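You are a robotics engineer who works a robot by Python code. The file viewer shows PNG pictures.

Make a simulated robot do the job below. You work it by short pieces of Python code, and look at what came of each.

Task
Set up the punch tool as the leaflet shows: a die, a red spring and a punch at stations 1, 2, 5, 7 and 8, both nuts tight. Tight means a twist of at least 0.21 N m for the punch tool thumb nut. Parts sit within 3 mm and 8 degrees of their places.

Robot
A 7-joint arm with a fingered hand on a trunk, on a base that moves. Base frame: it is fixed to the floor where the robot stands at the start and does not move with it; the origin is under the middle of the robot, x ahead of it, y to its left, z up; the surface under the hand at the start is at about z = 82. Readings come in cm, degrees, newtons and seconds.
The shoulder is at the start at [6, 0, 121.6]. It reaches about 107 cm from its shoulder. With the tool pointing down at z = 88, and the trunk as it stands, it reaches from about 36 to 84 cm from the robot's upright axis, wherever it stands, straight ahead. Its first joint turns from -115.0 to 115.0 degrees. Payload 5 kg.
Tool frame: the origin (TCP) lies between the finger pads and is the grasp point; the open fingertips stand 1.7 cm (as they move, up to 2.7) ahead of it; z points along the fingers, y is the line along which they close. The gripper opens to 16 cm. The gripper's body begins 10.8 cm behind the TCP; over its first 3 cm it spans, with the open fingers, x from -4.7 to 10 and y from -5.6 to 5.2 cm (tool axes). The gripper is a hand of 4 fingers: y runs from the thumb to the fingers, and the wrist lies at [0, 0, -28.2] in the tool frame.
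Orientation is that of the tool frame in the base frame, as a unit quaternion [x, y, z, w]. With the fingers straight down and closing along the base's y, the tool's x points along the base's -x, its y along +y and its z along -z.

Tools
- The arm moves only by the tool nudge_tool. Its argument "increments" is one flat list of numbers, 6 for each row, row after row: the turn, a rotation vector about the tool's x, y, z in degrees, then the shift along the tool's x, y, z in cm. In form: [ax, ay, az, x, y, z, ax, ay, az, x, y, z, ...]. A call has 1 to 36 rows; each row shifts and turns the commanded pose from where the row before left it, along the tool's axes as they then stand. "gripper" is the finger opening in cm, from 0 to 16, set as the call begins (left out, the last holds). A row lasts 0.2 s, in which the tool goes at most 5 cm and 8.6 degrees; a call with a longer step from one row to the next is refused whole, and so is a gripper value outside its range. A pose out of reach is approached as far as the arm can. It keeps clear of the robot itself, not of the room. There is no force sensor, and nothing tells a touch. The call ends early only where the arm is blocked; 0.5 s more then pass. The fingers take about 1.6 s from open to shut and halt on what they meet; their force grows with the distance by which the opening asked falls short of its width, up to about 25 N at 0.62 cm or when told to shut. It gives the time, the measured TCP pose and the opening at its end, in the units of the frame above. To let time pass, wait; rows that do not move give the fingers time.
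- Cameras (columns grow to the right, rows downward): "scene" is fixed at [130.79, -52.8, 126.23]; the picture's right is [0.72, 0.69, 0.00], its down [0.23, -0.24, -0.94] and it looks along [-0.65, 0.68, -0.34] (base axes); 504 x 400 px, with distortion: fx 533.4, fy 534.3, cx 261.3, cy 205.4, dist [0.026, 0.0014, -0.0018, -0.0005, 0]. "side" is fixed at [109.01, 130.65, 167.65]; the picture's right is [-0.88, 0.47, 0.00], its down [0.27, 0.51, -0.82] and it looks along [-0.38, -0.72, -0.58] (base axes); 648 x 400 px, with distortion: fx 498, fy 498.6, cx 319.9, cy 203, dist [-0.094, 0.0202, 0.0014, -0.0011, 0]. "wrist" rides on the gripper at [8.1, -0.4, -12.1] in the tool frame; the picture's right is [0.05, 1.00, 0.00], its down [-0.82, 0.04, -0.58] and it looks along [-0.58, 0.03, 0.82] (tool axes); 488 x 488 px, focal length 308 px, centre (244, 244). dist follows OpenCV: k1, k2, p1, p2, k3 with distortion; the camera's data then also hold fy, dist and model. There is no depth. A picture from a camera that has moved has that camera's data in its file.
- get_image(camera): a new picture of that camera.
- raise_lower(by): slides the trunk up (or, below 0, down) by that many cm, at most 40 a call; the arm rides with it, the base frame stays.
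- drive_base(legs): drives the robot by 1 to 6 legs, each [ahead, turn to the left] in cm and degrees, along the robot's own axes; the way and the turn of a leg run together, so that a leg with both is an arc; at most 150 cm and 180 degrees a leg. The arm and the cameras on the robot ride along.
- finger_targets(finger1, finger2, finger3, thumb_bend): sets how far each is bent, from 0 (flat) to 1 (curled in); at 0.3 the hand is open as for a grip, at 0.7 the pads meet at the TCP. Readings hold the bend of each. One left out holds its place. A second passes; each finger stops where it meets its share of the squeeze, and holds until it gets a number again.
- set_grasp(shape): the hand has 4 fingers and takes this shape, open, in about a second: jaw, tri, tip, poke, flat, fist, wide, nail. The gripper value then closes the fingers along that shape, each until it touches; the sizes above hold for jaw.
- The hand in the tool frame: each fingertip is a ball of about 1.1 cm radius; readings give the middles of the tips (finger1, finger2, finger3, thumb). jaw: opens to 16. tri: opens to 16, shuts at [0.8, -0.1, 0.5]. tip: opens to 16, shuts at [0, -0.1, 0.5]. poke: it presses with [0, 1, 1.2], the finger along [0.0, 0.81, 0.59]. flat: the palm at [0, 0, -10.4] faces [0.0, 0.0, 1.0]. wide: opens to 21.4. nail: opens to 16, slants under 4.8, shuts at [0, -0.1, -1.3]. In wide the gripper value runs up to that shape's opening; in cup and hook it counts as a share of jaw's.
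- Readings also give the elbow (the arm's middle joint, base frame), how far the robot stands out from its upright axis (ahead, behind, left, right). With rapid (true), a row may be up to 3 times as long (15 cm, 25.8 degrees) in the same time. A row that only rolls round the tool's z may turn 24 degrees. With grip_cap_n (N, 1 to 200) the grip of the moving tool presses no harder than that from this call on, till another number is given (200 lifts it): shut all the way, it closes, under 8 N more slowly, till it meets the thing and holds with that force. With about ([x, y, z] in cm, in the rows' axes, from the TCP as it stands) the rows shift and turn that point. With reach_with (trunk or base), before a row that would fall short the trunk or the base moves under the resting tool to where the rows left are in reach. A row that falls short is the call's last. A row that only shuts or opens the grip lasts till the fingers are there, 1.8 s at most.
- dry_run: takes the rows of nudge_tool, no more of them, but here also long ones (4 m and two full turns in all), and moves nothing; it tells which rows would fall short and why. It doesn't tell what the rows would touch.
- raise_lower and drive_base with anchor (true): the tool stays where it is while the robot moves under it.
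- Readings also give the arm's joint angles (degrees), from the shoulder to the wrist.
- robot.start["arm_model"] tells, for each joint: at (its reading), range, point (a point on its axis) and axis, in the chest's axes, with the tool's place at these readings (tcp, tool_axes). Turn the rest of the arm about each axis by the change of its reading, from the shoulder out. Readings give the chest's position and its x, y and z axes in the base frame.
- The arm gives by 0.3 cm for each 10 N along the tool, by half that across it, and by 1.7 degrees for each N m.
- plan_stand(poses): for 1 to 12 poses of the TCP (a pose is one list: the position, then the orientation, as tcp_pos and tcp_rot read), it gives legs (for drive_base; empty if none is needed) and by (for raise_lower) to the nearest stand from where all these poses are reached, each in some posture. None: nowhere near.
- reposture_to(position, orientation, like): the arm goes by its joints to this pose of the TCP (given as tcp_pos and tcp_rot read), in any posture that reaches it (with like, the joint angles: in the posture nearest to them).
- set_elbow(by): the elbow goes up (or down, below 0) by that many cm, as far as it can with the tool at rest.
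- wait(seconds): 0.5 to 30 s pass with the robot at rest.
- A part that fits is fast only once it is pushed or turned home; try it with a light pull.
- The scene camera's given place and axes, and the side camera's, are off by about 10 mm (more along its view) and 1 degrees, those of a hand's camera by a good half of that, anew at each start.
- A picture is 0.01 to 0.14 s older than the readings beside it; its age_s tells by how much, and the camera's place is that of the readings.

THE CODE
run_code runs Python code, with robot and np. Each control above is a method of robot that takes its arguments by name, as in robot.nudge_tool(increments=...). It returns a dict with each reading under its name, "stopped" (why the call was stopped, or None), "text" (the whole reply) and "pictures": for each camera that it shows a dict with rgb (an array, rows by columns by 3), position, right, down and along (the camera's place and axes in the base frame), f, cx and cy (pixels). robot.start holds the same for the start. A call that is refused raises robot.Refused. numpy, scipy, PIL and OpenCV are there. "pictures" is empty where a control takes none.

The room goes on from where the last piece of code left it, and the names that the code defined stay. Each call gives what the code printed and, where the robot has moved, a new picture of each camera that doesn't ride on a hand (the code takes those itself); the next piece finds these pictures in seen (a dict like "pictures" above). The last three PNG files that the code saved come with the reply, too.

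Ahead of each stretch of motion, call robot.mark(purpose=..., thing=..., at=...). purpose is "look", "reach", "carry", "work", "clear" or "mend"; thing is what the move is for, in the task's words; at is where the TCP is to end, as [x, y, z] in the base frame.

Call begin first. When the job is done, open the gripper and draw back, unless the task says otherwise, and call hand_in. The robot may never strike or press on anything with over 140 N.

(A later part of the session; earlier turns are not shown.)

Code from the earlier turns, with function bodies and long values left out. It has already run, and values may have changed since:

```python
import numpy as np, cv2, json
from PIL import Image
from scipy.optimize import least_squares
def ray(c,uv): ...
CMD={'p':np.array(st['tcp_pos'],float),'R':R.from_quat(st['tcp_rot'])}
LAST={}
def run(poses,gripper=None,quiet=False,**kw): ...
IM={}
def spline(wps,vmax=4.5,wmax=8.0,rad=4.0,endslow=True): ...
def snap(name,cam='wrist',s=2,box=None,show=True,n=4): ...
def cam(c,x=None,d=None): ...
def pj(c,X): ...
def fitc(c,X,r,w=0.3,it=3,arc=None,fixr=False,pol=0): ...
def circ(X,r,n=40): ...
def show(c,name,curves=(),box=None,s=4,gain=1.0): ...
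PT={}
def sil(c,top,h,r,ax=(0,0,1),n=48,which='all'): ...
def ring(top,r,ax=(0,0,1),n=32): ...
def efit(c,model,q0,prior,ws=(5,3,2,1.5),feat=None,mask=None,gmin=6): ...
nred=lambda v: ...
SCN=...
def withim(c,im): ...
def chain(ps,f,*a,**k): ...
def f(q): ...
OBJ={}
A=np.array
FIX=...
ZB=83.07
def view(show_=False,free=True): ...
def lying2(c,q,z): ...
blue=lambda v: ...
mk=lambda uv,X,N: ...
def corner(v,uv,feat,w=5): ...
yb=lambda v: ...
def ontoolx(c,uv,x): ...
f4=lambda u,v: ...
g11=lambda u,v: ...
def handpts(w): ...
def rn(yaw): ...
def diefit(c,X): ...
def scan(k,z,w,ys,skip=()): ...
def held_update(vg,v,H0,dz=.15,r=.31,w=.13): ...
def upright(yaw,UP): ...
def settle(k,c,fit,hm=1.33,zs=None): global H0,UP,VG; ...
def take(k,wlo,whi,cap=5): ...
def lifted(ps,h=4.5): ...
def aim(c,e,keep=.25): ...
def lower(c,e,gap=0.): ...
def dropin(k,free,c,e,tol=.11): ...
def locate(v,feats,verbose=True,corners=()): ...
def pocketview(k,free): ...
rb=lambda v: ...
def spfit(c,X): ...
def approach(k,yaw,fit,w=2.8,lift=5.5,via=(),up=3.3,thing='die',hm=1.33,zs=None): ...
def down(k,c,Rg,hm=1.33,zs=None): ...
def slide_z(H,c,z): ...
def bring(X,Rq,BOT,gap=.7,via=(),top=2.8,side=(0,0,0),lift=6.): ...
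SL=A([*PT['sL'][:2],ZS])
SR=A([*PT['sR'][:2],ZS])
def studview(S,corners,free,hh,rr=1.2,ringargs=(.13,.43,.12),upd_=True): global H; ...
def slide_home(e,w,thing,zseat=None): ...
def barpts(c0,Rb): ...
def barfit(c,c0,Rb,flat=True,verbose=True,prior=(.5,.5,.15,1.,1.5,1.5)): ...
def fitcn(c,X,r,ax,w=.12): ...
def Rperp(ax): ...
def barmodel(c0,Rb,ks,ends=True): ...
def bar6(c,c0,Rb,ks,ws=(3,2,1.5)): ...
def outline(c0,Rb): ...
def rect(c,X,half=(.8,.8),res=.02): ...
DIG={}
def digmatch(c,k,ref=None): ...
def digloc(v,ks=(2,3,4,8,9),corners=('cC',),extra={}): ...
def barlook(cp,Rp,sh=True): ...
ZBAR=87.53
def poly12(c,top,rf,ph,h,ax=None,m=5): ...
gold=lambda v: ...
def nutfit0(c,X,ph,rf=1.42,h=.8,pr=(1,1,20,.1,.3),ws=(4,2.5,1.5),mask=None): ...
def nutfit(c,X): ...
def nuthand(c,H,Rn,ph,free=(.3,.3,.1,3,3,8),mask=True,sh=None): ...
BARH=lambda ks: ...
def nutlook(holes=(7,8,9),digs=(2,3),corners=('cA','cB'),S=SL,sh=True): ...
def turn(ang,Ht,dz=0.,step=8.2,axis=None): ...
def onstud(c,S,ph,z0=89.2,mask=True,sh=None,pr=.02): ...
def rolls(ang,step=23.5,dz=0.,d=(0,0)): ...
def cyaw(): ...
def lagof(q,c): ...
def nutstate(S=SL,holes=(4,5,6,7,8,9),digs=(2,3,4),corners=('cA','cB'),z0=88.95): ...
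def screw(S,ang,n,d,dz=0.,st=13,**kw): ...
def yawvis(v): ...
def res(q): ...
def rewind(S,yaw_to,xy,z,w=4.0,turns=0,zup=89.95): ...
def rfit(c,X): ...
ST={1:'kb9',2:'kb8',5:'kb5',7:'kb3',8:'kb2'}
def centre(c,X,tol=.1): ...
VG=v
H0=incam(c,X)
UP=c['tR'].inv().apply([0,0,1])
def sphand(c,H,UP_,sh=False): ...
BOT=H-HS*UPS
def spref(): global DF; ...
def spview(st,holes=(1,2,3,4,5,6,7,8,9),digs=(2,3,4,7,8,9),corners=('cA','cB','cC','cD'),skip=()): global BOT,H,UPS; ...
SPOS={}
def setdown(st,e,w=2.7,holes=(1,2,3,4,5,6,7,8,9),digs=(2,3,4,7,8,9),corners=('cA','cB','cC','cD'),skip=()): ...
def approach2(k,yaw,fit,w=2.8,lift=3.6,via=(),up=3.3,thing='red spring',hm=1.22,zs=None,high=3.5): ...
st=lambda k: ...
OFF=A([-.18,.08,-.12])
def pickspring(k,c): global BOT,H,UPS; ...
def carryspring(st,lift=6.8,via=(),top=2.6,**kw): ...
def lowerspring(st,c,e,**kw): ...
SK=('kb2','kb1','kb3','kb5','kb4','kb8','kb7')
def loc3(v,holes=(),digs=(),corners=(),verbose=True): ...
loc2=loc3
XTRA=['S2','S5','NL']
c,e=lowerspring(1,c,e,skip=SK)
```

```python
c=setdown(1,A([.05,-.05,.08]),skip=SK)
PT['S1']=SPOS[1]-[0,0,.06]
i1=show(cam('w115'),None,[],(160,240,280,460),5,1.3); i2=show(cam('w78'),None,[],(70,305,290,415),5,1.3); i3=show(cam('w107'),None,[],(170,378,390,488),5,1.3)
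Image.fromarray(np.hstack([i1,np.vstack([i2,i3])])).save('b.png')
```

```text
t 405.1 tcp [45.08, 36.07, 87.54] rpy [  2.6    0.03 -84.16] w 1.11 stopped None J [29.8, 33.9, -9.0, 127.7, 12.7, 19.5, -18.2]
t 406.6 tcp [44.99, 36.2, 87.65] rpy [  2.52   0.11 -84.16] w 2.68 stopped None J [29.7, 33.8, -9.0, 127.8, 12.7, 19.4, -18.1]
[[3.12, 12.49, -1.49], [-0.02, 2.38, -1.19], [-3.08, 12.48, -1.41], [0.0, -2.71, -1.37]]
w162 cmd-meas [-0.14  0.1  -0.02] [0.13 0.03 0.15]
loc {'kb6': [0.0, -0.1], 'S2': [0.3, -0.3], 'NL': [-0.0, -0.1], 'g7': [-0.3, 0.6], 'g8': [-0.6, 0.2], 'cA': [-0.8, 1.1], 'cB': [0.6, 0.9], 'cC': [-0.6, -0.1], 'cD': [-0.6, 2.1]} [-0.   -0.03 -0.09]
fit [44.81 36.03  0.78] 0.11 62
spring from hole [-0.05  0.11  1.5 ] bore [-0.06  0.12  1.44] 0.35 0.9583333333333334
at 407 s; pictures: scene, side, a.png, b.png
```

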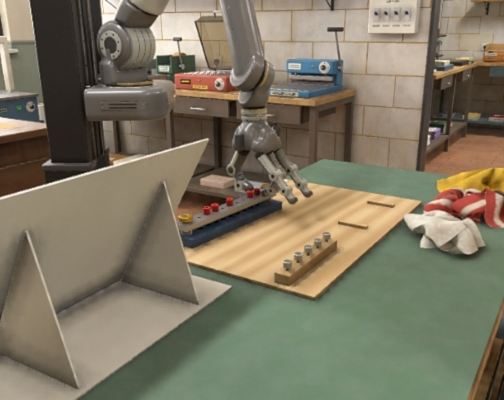

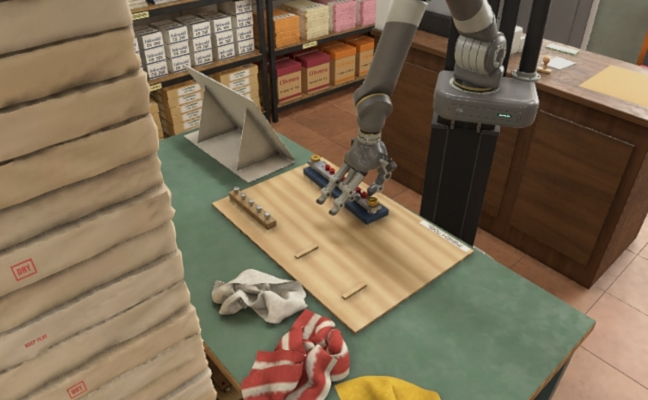

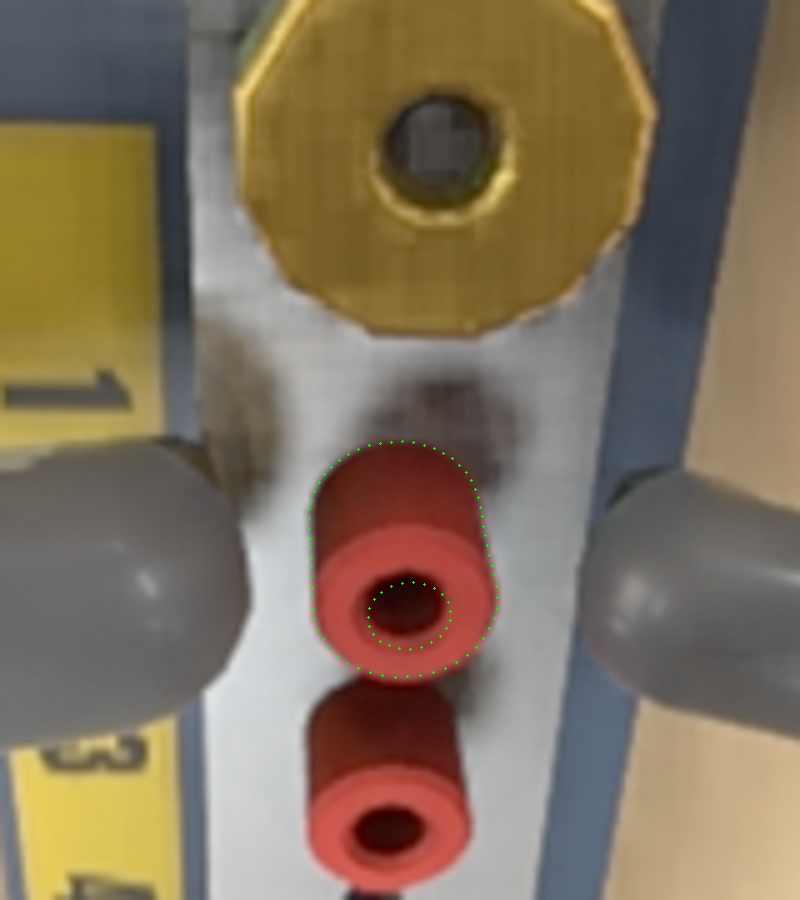

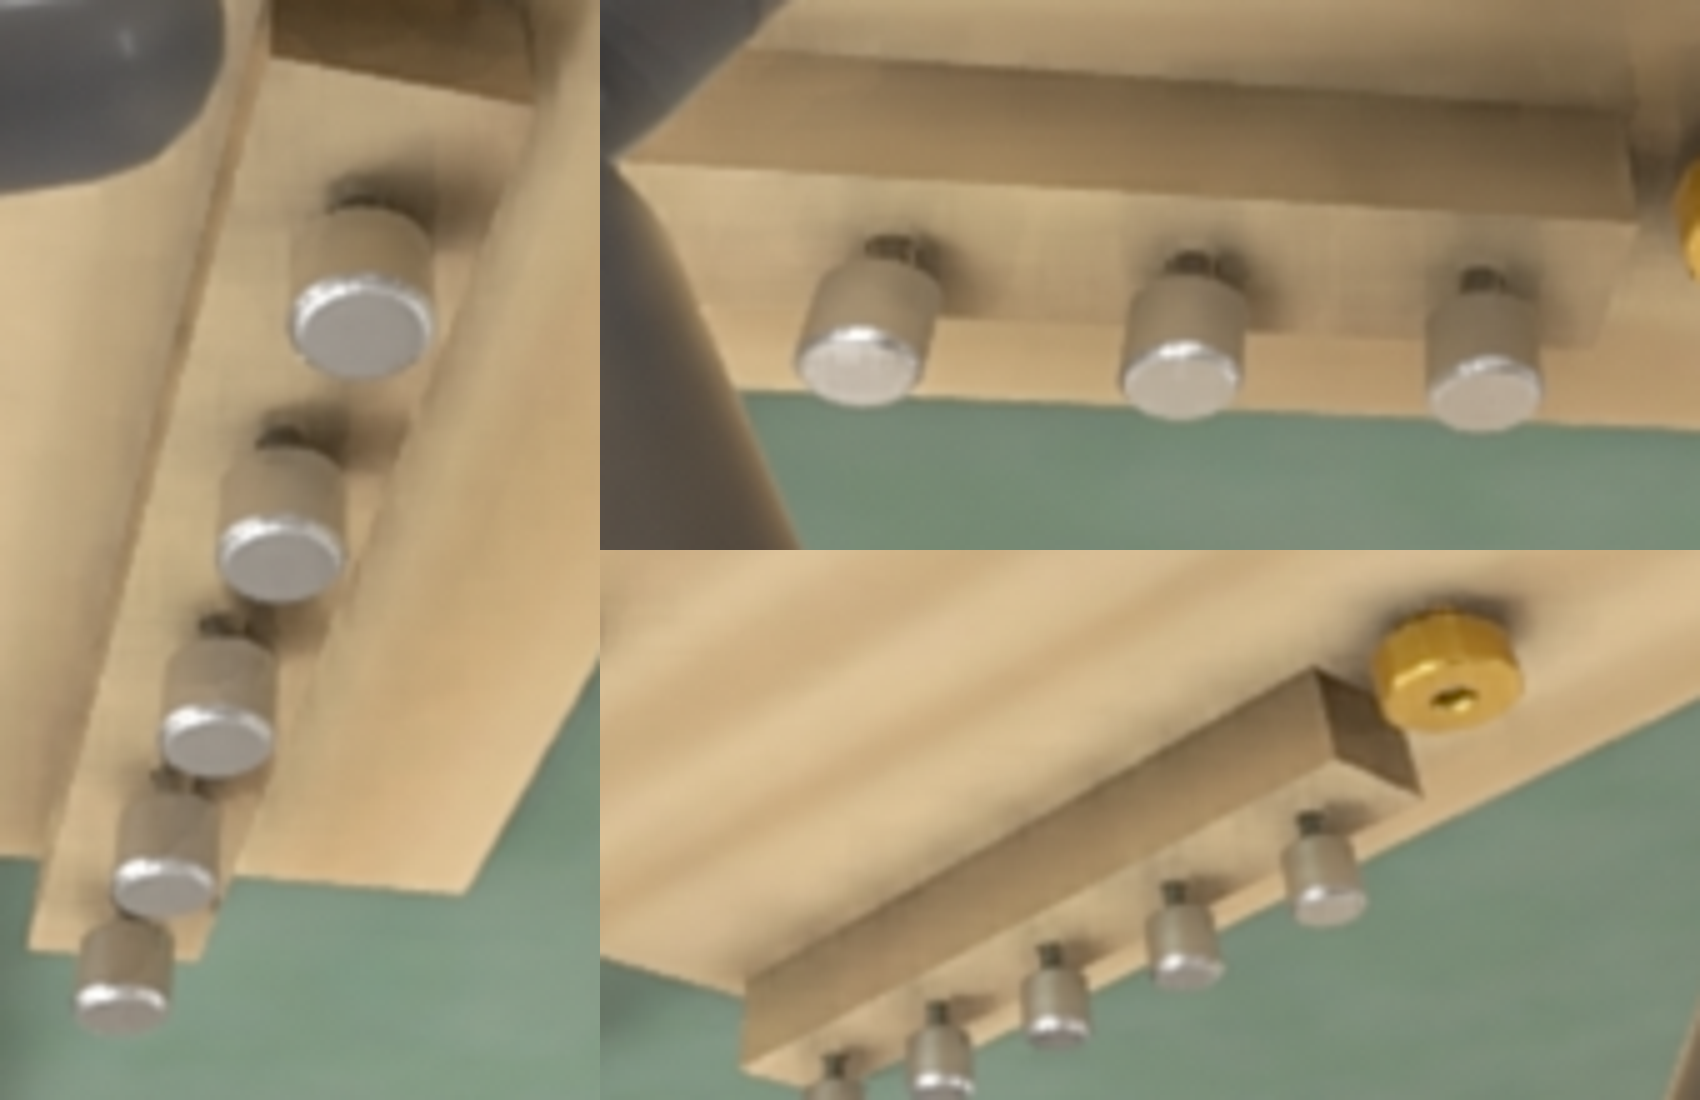

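```python
def tri2(obs):
    Am=np.zeros((3,3));bb=np.zeros(3)
    for cc,u in obs:
        d=ray(cc,u);M=np.eye(3)-np.outer(d,d);Am+=M;bb+=M@cc['position']
    X=np.linalg.solve(Am,bb); return X,[np.round(pj(cc,X)[0]-u,1) for cc,u in obs]
U={'w115':((160,240),[(362,333),(280,562),(217,742),(164,885),(121,1008)]),'w78':((70,305),[(884,398),(581,386),(260,372)]),'w107':((170,378),[(729,355),(587,418),(458,480)])}
for j in range(3):
    print(tri2([(cam(vv),A(b)+(A(us[j])+.5)/5-.5) for vv,(b,us) in U.items()]))
# rack corner
print(tri2([(cam('w115'),A((160,240))+A((271,56))/5-.4),(cam('w78'),A((70,305))+A((1036,222))/5-.4),(cam('w107'),A((170,378))+A((736,207))/5-.4)]))
print(tri2([(cam('w115'),A((429,463))/2-.25),(cam('w78'),A((70,305))+A((1030,108))/5-.4),(cam('w107'),A((170,378))+A((713,117))/5-.4)]))
```

```text
(array([71.19, 29.16, 86.66]), [array([1. , 0.2]), array([ 0.6, -2. ]), array([-0. ,  1.2])])
(array([71.96, 25.27, 86.65]), [array([ 0.9, -0.2]), array([ 0.7, -2.6]), array([0.1, 1.7])])
(array([72.74, 21.37, 86.65]), [array([0.6, 0.1]), array([ 0.9, -2.6]), array([0.1, 1.4])])
(array([69.36, 30.83, 84.88]), [array([0.9, 0.7]), array([ 0.6, -1.7]), array([0.1, 0.8])])
(array([69.24, 30.89, 83.05]), [array([-0.3, -0. ]), array([-0.3, -0.7]), array([0.5, 0.4])])
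at 407 s; pictures: none, as the robot has not moved
```

```python
ZP=86.68
for j in range(5): OBJ['p%d'%(j+1)]=A([71.2+.775*j,29.17-3.905*j,ZP])
FIX['rack']=(A([71.0,29.9]),A([74.4,13.0]),1.6,84.95)
ZSP=ZP-1.35   # level that 'hm' counts from for a punch head
grey=lambda v:(v[...,0]-v[...,2])
def pfit(c,X,r=.7):
    Z=X[2]-.1
    q,i=efit(c,lambda q:ring(A([q[0],q[1],Z]),q[2],n=40),[X[0],X[1],r],[1,1,.05],feat=grey,ws=(8,5,3,1.5),gmin=3); print('head',q,i['med'],i['n'])
    cv=ring(A([q[0],q[1],Z]),q[2],n=40)[0]
    if i['n']<24 or i['med']>.7: show(c,'fail.png',[cv],None,2,1.3); raise RuntimeError('head not found')
    return A([q[0],q[1],X[2]]),cv
print(pfit(cam('w115'),OBJ['p1'])[0])
v,c=approach2('p1',-79,pfit,lift=4.2,high=2.5,thing='punch',hm=1.22,zs=ZSP,up=3.0)
u=pj(c,OBJ['p1'])[0]; show(c,'a.png',[pfit(c,OBJ['p1'])[1]],(u[0]-40,u[1]-55,u[0]+40,u[1]+30),10,1.2)
```

```text
head [71.13 29.15  0.78] 0.24 40
[71.13 29.15 86.68]
[(0.5, 'S1'), (1.2, 'S1'), (2.6, 'S1'), (3.0, 'S2'), (4.4, 'S2'), (5.0, 'rack'), (4.7, 'p2'), (5.6, 'p2'), (5.4, 'p2'), (4.3, 'p2'), (3.3, 'rack')]
t 409.5 tcp [71.34, 29.03, 88.32] rpy [  2.3    0.27 -79.28] w 2.8 stopped None J [40.1, 58.3, -12.2, 73.1, 0.1, 55.9, -35.4]
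w163 cmd-meas [-0.19  0.14 -0.14] [-0.3  -0.16  0.3 ]
head [71.16 29.32  0.77] 0.25 39
head [71.16 29.32  0.77] 0.26 39
at 409 s; pictures: scene, side, b.png, a.png
```

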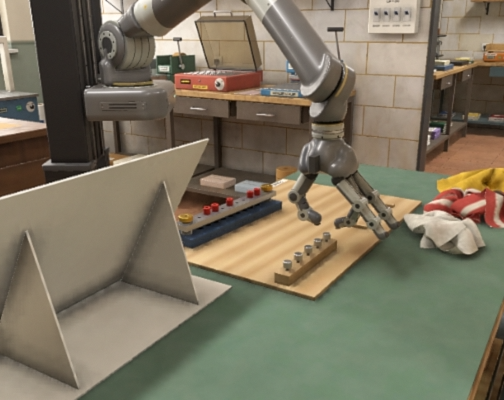

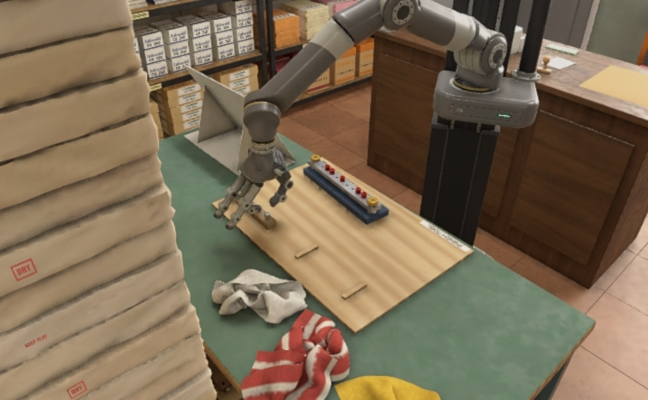

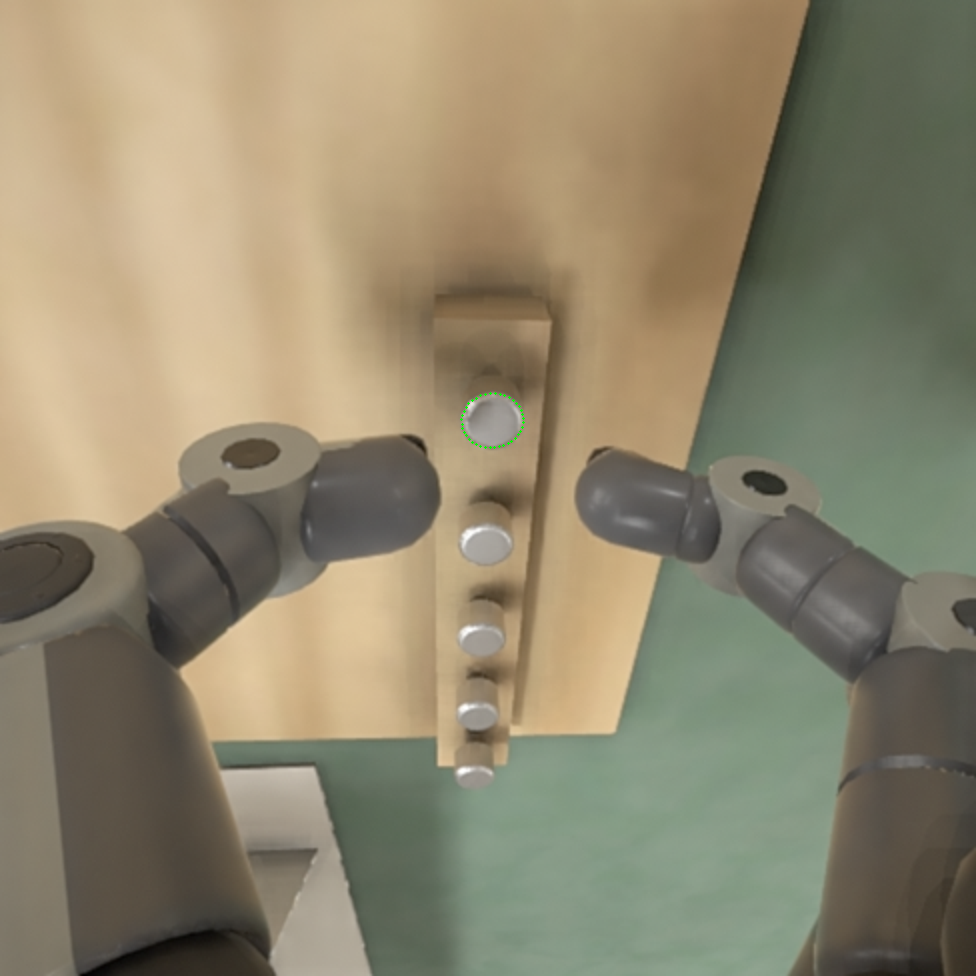

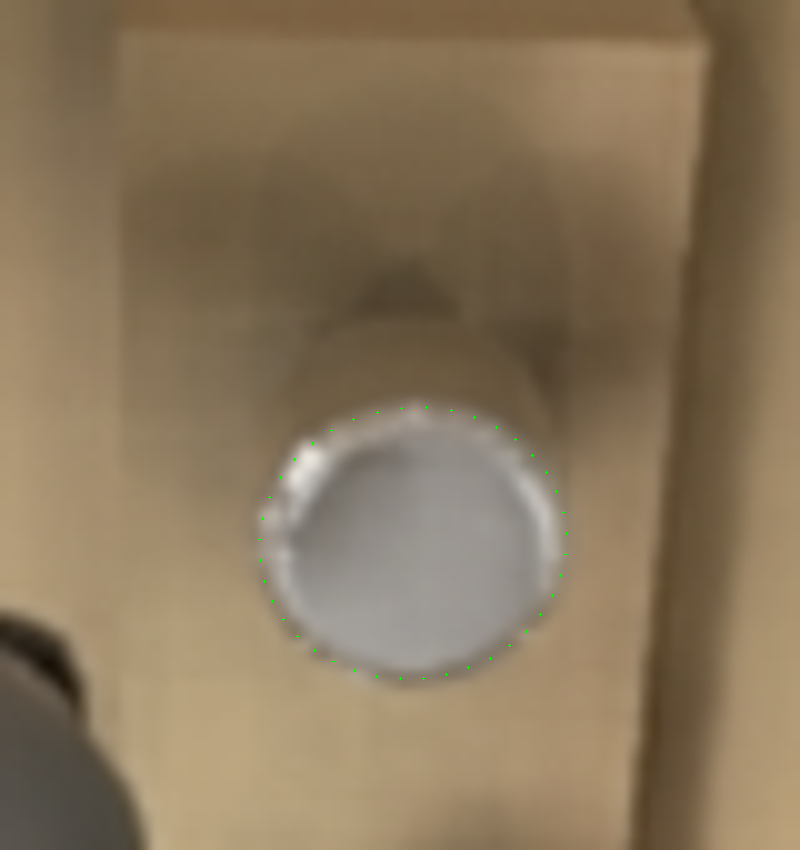

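```python
def pfit(c,X,r=.77):
    Z=X[2]-.1
    q,i=efit(c,lambda q:ring(A([q[0],q[1],Z]),q[2],n=40),[X[0],X[1],r],[1,1,.03],feat=grey,ws=(8,5,3,1.5),gmin=3); print('head',q,i['med'],i['n'])
    cv=ring(A([q[0],q[1],Z]),q[2],n=40)[0]
    if i['n']<24 or i['med']>.7: show(c,'fail.png',[cv],None,2,1.3); raise RuntimeError('head not found')
    return A([q[0],q[1],X[2]]),cv
im=settle('p1',c,pfit,hm=1.18,zs=ZSP); Image.fromarray(im).save('a.png')
c=cam(VG); X=c['tp']+c['tR'].apply(H0)
print(tri2([(cam(vv),pj(cam(vv),pfit(cam(vv),X)[0]-[0,0,.1])[0]) for vv in (VG,'w163','w115')]))
show(c,'b.png',[],None,2,1.3)
```

```text
want [71.46 29.38 85.22] clear (0.5, 'rack')
t 410.6 tcp [71.35, 29.15, 85.32] rpy [  2.23   0.36 -79.28] w 2.8 stopped None J [40.3, 61.2, -11.6, 72.4, 1.1, 53.3, -34.6]
w164 cmd-meas [-0.22  0.16 -0.18] [-0.27 -0.15  0.22]
head [71.19 29.3   0.78] 0.14 40
tcp [71.48 29.39 85.25] in tool [-0.02 -0.25 -1.44]
head [71.19 29.3   0.78] 0.13 40
head [71.16 29.32  0.77] 0.25 39
head [71.13 29.16  0.78] 0.27 40
(array([71.1 , 29.39, 86.76]), [array([-1.1,  0.5]), array([-0.6,  0.4]), array([ 1.5, -0.5])])
at 411 s; pictures: scene, side, a.png, b.png
```

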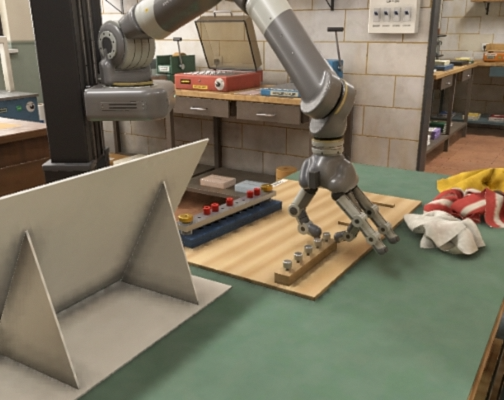

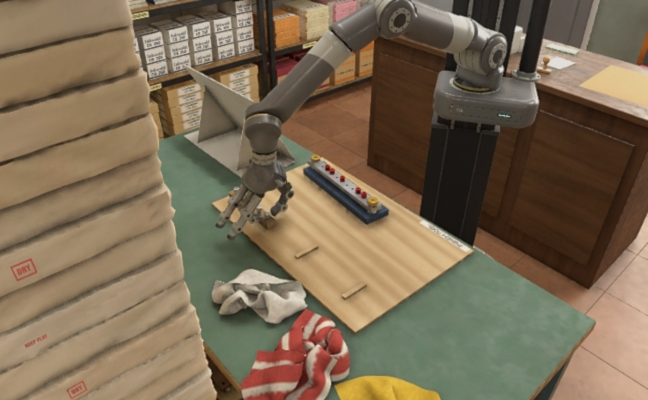

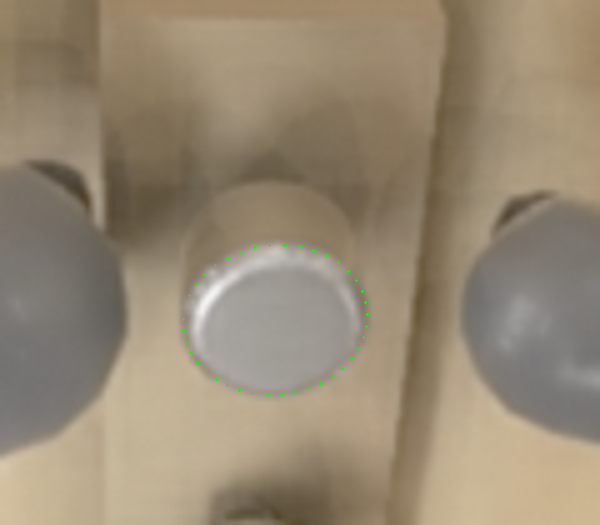

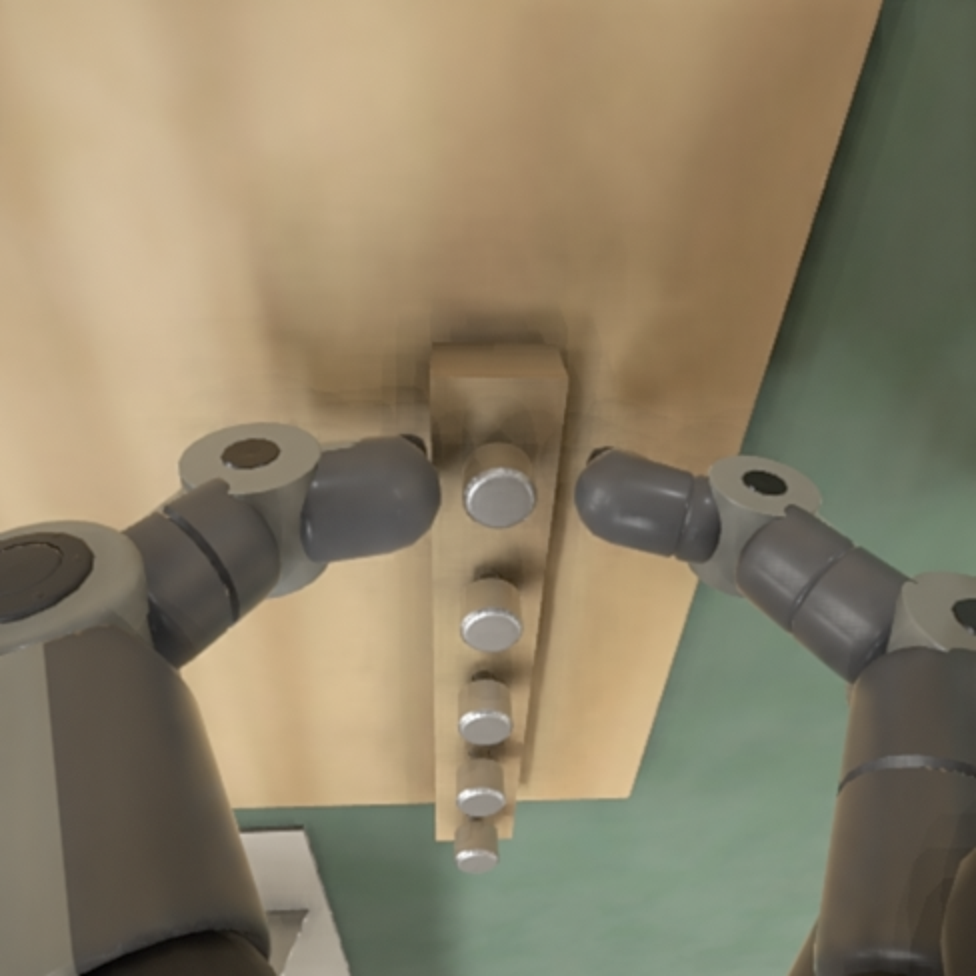

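```python
take('p1',.85,1.45,cap=6)
v1=view()
p=CMD['p']; robot.mark(purpose='carry',thing='punch',at=[float(x) for x in PT[ST[8]]+[.3,0,1.5]])
r=run([(p+[0,0,z],CMD['R']) for z in (.5,1.2,2.0,2.9,4.2)])
v=view(); c=cam(v)
ims=[show(cam(vv),None,[],(205,175,295,285),6,1.4) for vv in (VG,v1,v)]
Image.fromarray(np.hstack(ims)).save('a.png')
sc=snap('scp','scene',show=False,n=8); show(withim(SCN,sc),'b.png',[],(300,195,360,255),14,1.2)
```

```text
t 412.1 tcp [71.34, 29.16, 85.28] rpy [  2.23   0.36 -79.28] w 1.21 stopped None J [40.3, 61.2, -11.6, 72.4, 1.2, 53.3, -34.6]
[[3.04, 11.38, -0.55], [0.0, 1.5, -1.17], [-2.97, 11.4, -0.69], [0.04, -2.05, -1.5]] [0.11, 0.73, 0.12, 0.57]
w165 cmd-meas [-0.22  0.16 -0.14] [-0.26 -0.13  0.23]
t 413.6 tcp [71.36, 29.32, 89.48] rpy [  2.39   0.35 -79.28] w 0.99 stopped None J [39.9, 57.0, -12.3, 73.5, -0.5, 56.9, -35.4]
w166 cmd-meas [-0.3   0.19 -0.21] [-0.36 -0.09  0.35]
at 414 s; pictures: scene, side, a.png, b.png
```

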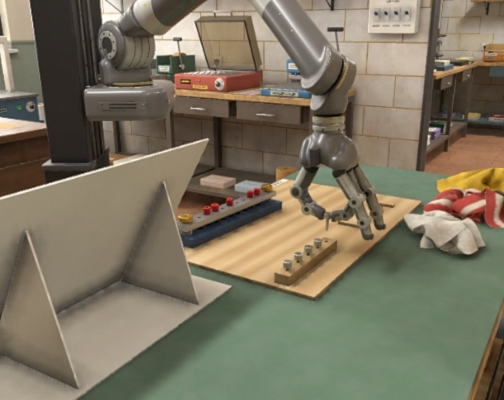

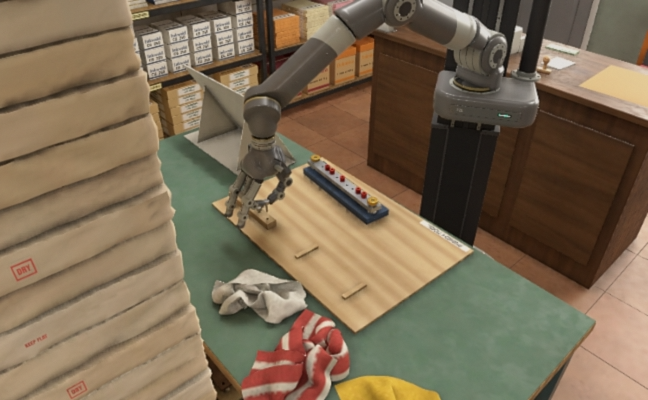

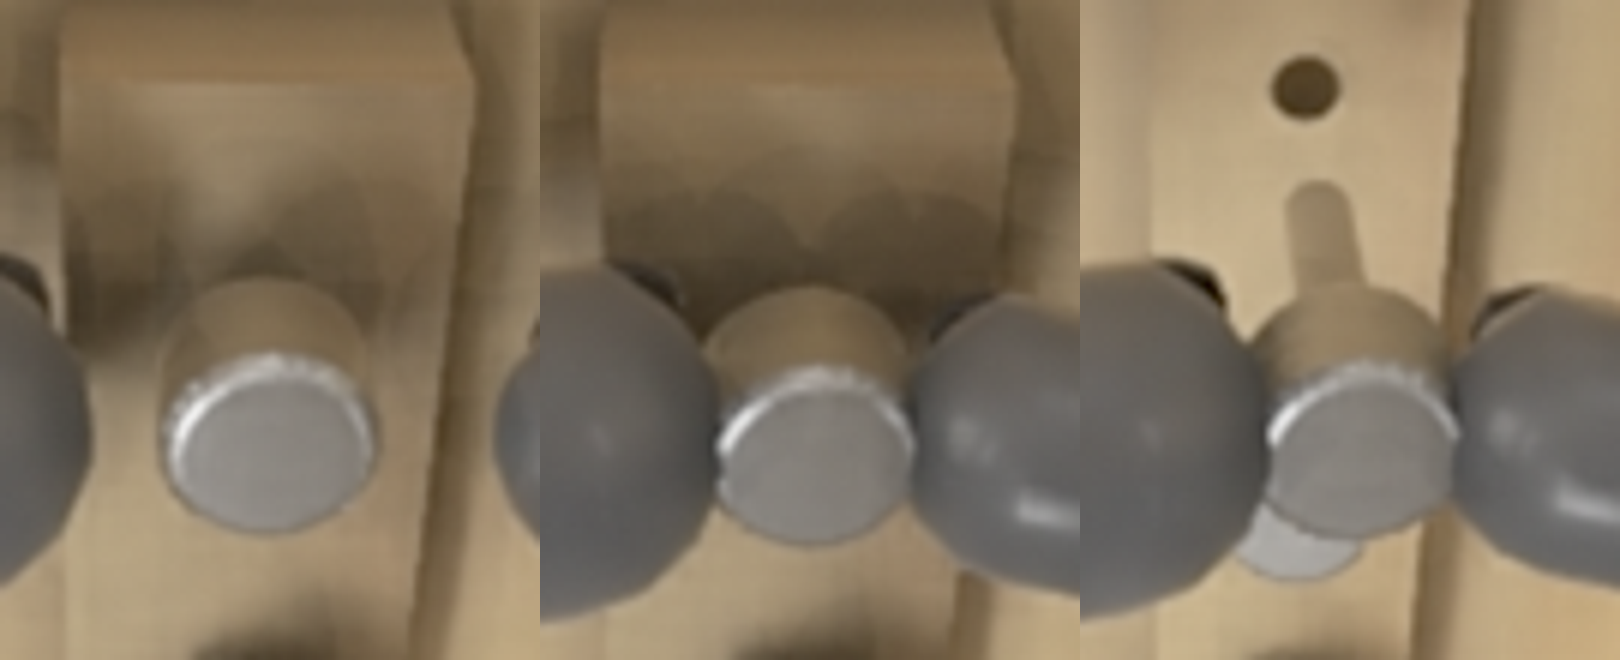

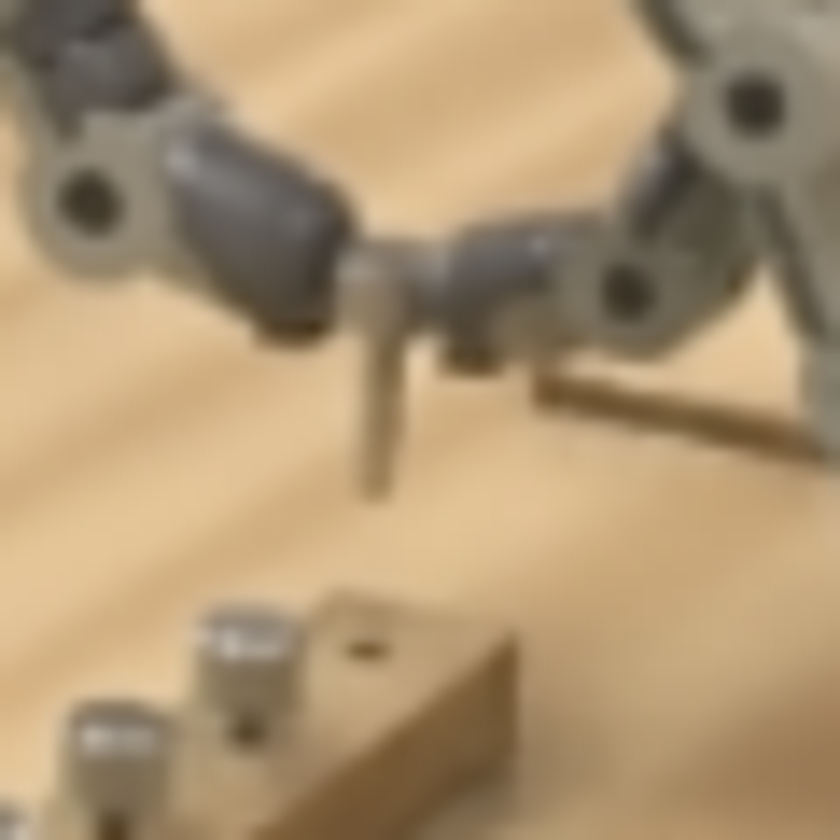

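```python
LP=3.72
def punchmodel(c,h,tip):
    u=h-tip; L=np.linalg.norm(u); u/=L; W=lambda x:c['tp']+c['tR'].apply(x); ax=c['tR'].apply(u)
    a=sil(c,W(h-.1*u),1.0,.775,ax,n=48); b=sil(c,W(tip+1.25*u),1.2,.295,ax,n=48)
    ka=np.r_[np.arange(6,18),np.arange(31,41)]; kb=np.arange(24,64)
    return tuple(np.vstack([a[j][ka],b[j][kb]]) for j in range(3))
def punchhand(c,h0,t0,ws=(4,2.5,1.5,1.5),pr=(.2,.2,.4,.4)):
    def mk(q):
        h=h0+A([q[0],q[1],0]); t=t0+A([q[2],q[3],0]); t=h+(t-h)*LP/np.linalg.norm(t-h); return h,t
    q,i=efit(c,lambda q:punchmodel(c,*mk(q)),np.zeros(4),pr,ws=ws,gmin=3); h,t=mk(q)
    ax=c['tR'].apply((h-t)/LP); print('punch top',h,'tip',t,'lean',np.degrees(ax[:2]),i['med'],i['n'])
    return h,t,punchmodel(c,h,t)[0]
h0=H0+[-.03,.06,.03]; t0=h0-LP*UP+[0,-.2,0]
HP,TP,cv=punchhand(c,h0,t0)
show(c,'a.png',[cv],(205,175,295,285),9,1.4); print(H0-LP*UP)
```

```text
punch top [-0.11 -0.2  -1.41] tip [-0.12 -0.45  2.3 ] lean [1.37 0.1 ] 0.13 60
[-0.04 -0.41  2.28]
at 414 s; pictures: a.png
```

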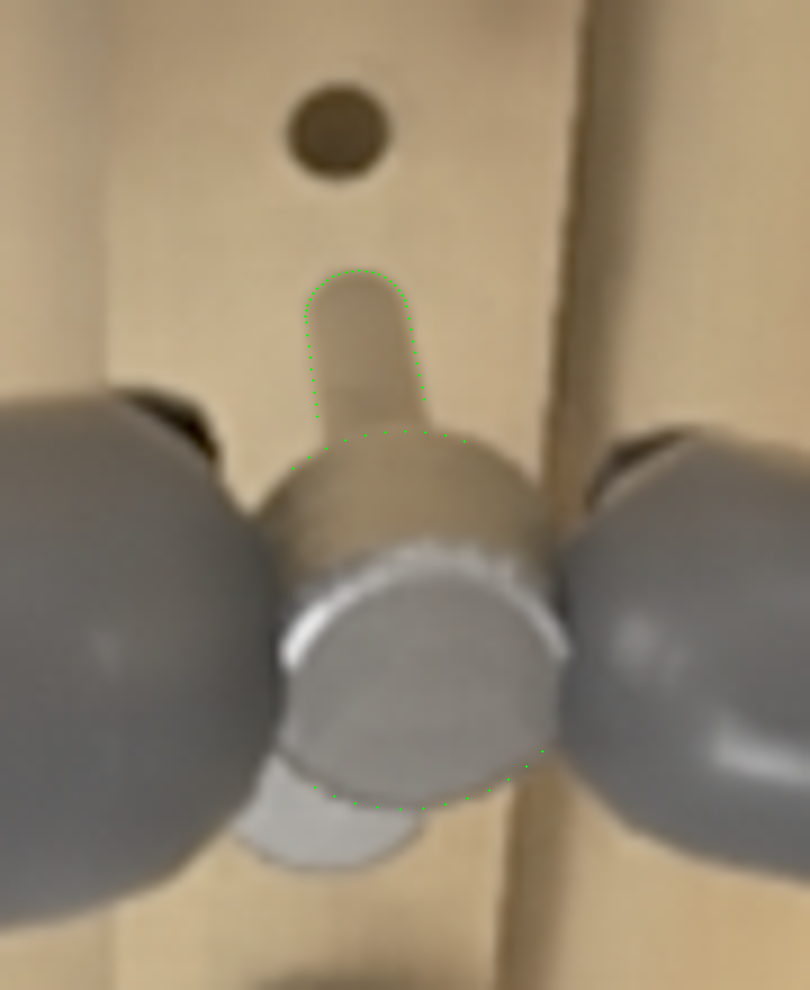

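```python
def carrypunch(st,gap=.5,first=False):
    global HP,TP
    u=(HP-TP)/LP; Rq=upright(-84,u); X=SPOS[st].copy(); X[:2]=.6*X[:2]+.4*PT[ST[st]][:2]
    tgt=X+[0,0,gap]-Rq.apply(TP)+OFF; p=CMD['p']
    robot.mark(purpose='carry',thing='punch',at=[float(x) for x in tgt-[0,0,gap+2.6]])
    ps=[] if first else [(p+[0,0,z],CMD['R']) for z in (.5,1.2,2.0,2.9)]
    wp=[(A([p[0]-1.5,p[1],92.3]),CMD['R']),(tgt+[0,.3,2.0],Rq),(tgt,Rq)]
    ps=chain(ps,spline,wp,rad=2.5) if ps else spline(wp,rad=2.5)
    r=run(ps+ps[-1:]); assert .8<r['gripper_width']<1.4
    return punchview(st)
def punchview(st,contact=False):
    global HP,TP,XTRA
    XTRA=['S%d'%s for s in (1,2,5,7,8) if s not in DONE and s!=st]+['NL','NR']
    v=view(free=not contact); c=loc3(v,(1,4,6,7),(2,3,4,7,8,9),('cA','cB','cC','cD'))
    HP,TP,cv=punchhand(c,HP,TP,ws=(2.5,1.5,1.5),pr=(.1,.1,.15,.15))
    T=c['tp']+c['tR'].apply(TP); e=T-PT[ST[st]]; print('tip from bar hole',e,'from spring',T-SPOS[st],'cmd-true',CMD['p']-c['tp'])
    show(c,'a.png',[cv,circ(SPOS[st]-[0,0,.06],.35,20)],(205,170,295,285),8,1.4); return c,e
DONE=[]
c,e=carrypunch(8,first=True)
show(c,'b.png',[],None,2,1.3)
```

```text
t 415.7 tcp [46.65, 18.6, 91.86] rpy [  3.82   0.21 -84.15] w 1.03 stopped None J [52.6, 29.8, -10.7, 124.3, 10.3, 27.7, -43.9]
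w167 cmd-meas [ 0.1   0.27 -0.15] [-0.1   0.01  0.21]
loc {'kb4': [-0.1, -1.6], 'S5': [0.2, 0.6], 'S7': [0.1, -0.0], 'NR': [0.0, -0.2], 'g7': [-0.4, 0.7], 'g8': [-0.5, 0.2], 'g9': [-0.4, 0.3], 'cD': [-0.1, 1.2]} [ 0.07 -0.   -0.07]
punch top [-0.14 -0.18 -1.41] tip [-0.1  -0.46  2.3 ] lean [ 0.57 -0.86] 0.24 57
tip from bar hole [-0.24 -0.22  1.96] from spring [-0.21 -0.13  0.46] cmd-true [ 0.03  0.27 -0.08]
at 416 s; pictures: scene, side, a.png, b.png
```

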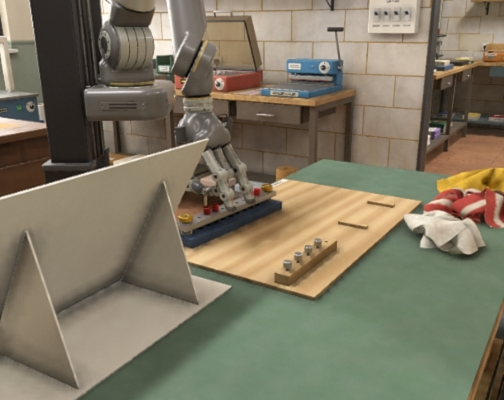

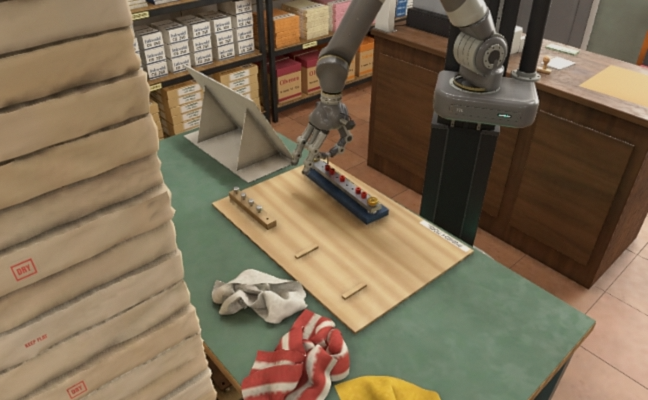

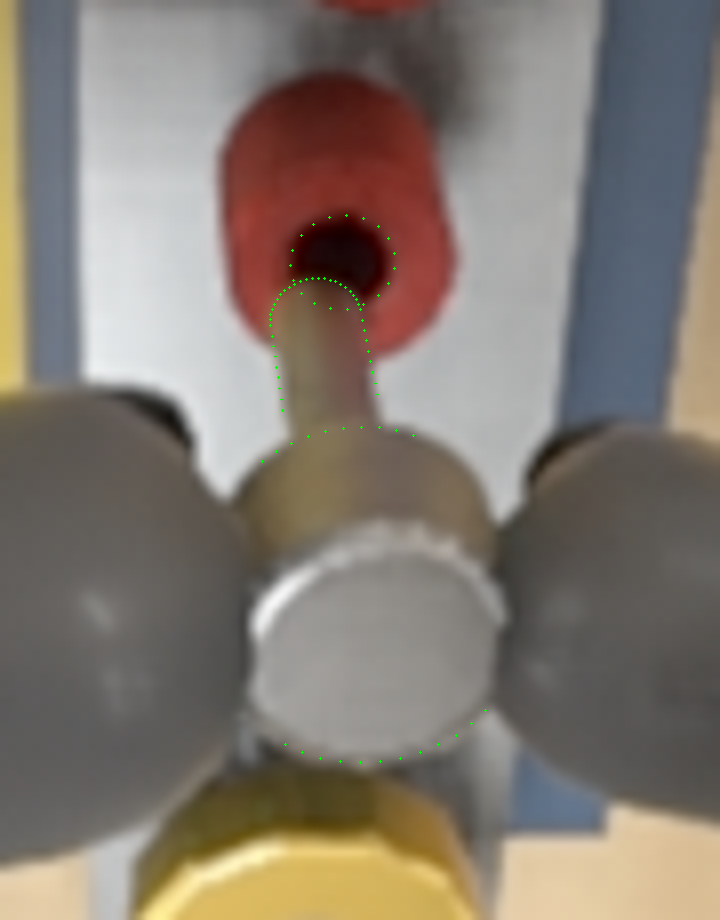

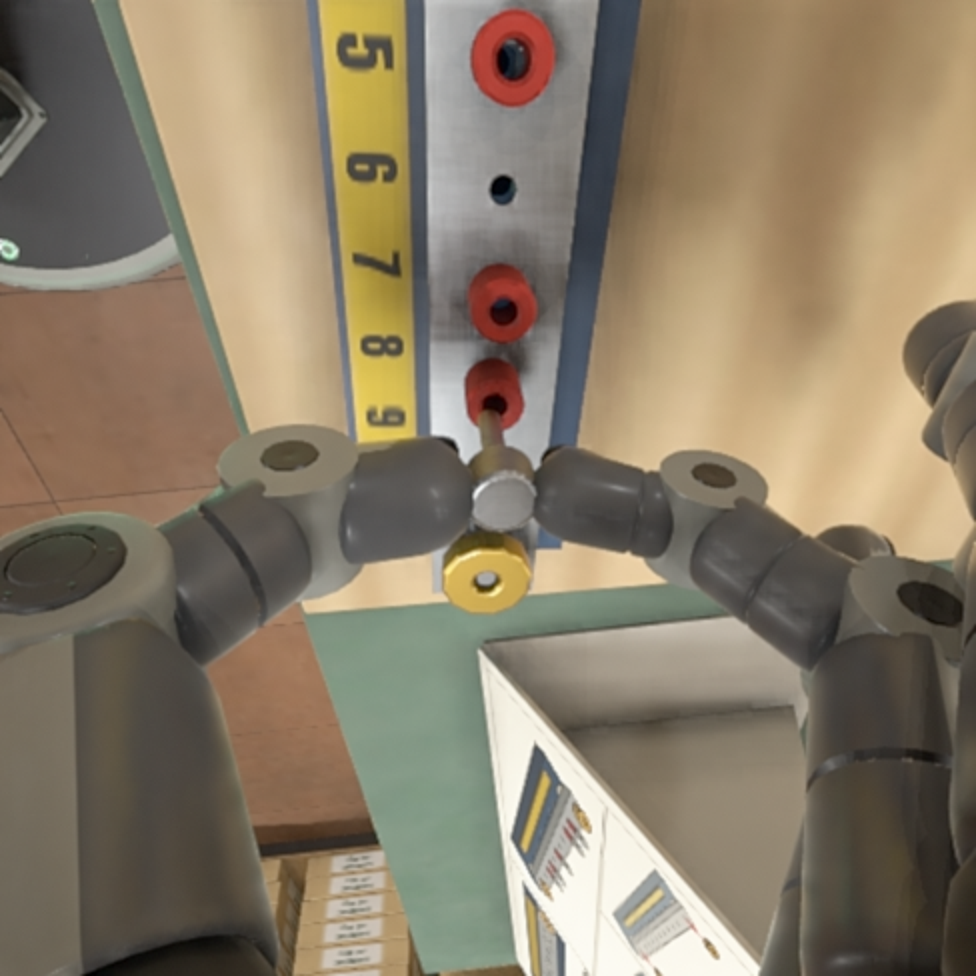

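```python
def tomouth(st,c,e,z=.05,keep=.6):
    T=e+PT[ST[st]]; X=SPOS[st].copy(); X[:2]=.7*X[:2]+.3*PT[ST[st]][:2]; d=T-X-[0,0,z]
    p=aim(c,d,keep); h=CMD['p'][2]-p[2]
    run([(p+[0,0,h*.6],CMD['R']),(p+[0,0,h*.25],CMD['R']),(p,CMD['R'])])
    return punchview(st)
c,e=tomouth(8,c,e)
```

```text
t 416.7 tcp [47.03, 18.69, 91.43] rpy [  3.82   0.21 -84.15] w 1.03 stopped None J [52.4, 30.5, -10.6, 123.8, 10.6, 27.4, -43.6]
w168 cmd-meas [-0.13  0.29 -0.16] [-0.02 -0.08  0.24]
loc {'kb4': [-0.1, -0.4], 'S7': [0.1, 0.8], 'NR': [0.0, -0.4], 'g7': [-0.1, 1.4], 'g8': [-0.2, 0.7], 'g9': [0.0, 0.8], 'cC': [0.0, -0.1], 'cD': [0.3, 0.2]} [0.02 0.11 0.01]
punch top [-0.08 -0.14 -1.41] tip [-0.11 -0.47  2.3 ] lean [1.27 0.29] 0.23 58
tip from bar hole [ 0.06 -0.04  1.64] from spring [0.09 0.05 0.14] cmd-true [-0.15  0.19 -0.17]
at 417 s; pictures: scene, side, a.png
```

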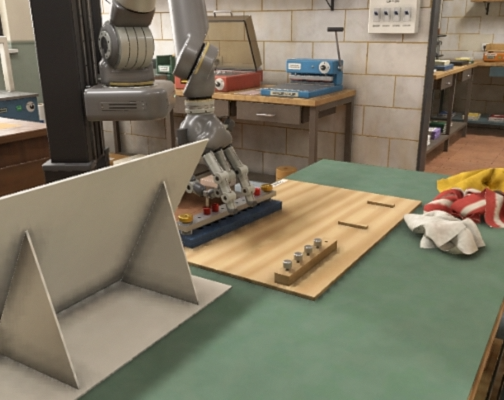

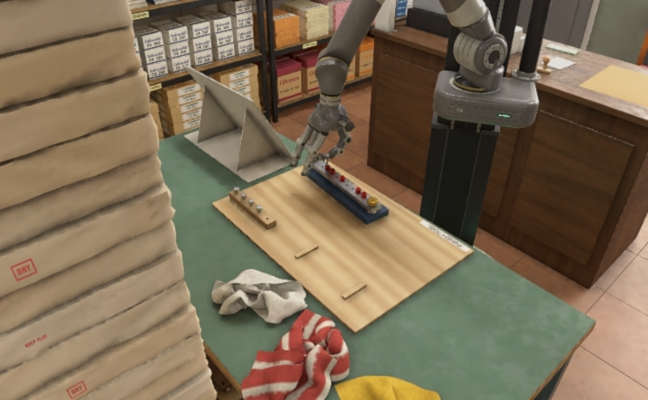

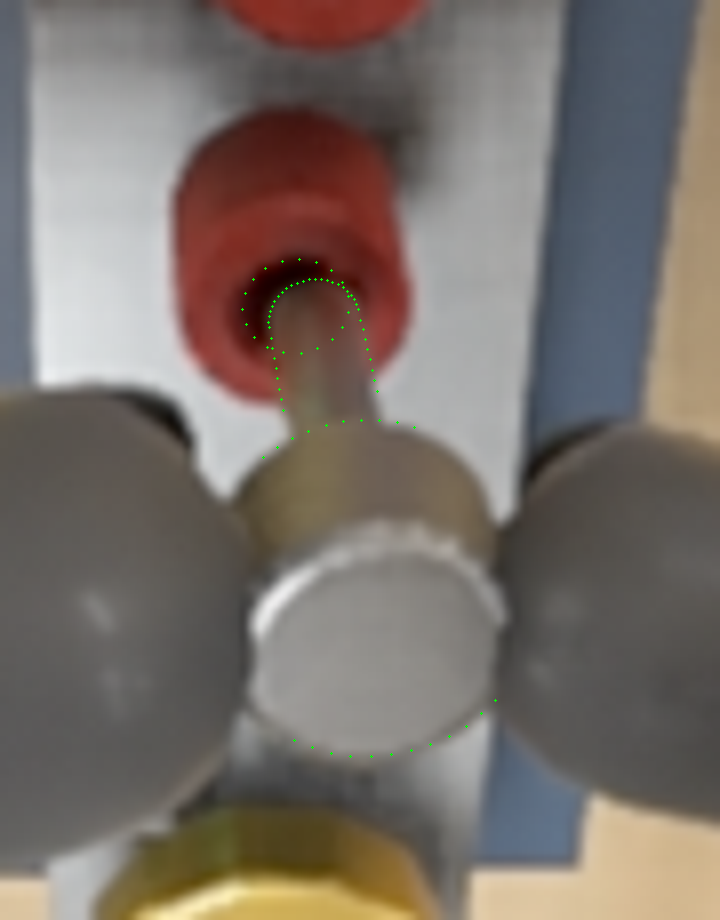

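```python
p=CMD['p']-[.06,0,0]
r=run([(p-[0,0,z],CMD['R']) for z in (.15,.4,.75,1.1,1.35)])
def headview(st):
    """tip hidden: judge the punch from its head"""
    global XTRA,HP
    XTRA=['S%d'%s for s in (1,2,5,7,8) if s not in DONE and s!=st]+['NL','NR']
    v=view(free=False); c=loc3(v,(1,4,6,7),(2,3,4,7,8,9),('cA','cB','cC','cD'),verbose=False)
    u=(HP-TP)/LP; W=lambda x:c['tp']+c['tR'].apply(x)
    def mm(q):
        a=sil(c,W(HP+A([q[0],q[1],0])-.1*u),1.0,.775,c['tR'].apply(u),n=48); ka=np.r_[np.arange(5,19),np.arange(30,42)]; return tuple(x[ka] for x in a)
    q,i=efit(c,mm,[0,0],[.2,.2],ws=(3,2,1.5),gmin=3)
    T=W(TP); X=PT[ST[st]]
    # the spring's foot
    def ms(q):
        a=sil(c,A([X[0]+q[0],X[1]+q[1],ZBAR+1.44]),1.38,.775,n=48); k=np.arange(24,64); return tuple(x[k] for x in a)
    s,j=efit(c,ms,(SPOS[st]-X)[:2],[.3,.3],feat=nred,ws=(4,2.5,1.5),gmin=3)
    print('head shift',q,i['med'],'| tip from hole',T-X,'head from hole',W(HP+[q[0],q[1],0])-X,'| spring',s,j['med'],j['n'],'| cmd-true',CMD['p']-c['tp'],LAST['gripper_width'])
    show(c,'a.png',[mm(q)[0],ms(s)[0]],(205,170,295,285),8,1.4); return c,T-X,s
c,e,s=headview(8)
```

```text
t 418.0 tcp [46.85, 18.63, 90.02] rpy [  3.82   0.21 -84.15] w 1.1 stopped None J [53.4, 32.2, -9.6, 123.9, 11.8, 25.3, -44.0]
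w169 cmd-meas [-0.06  0.28 -0.31] [-0.03 -0.14  0.16]
head shift [-0.06 -0.05] 0.45 | tip from hole [-0.07 -0.17  0.22] head from hole [-0.03 -0.22  3.93] | spring [ 0.05 -0.07] 0.12 40 | cmd-true [-0.08  0.31 -0.1 ] 1.1
at 418 s; pictures: scene, side, a.png
```

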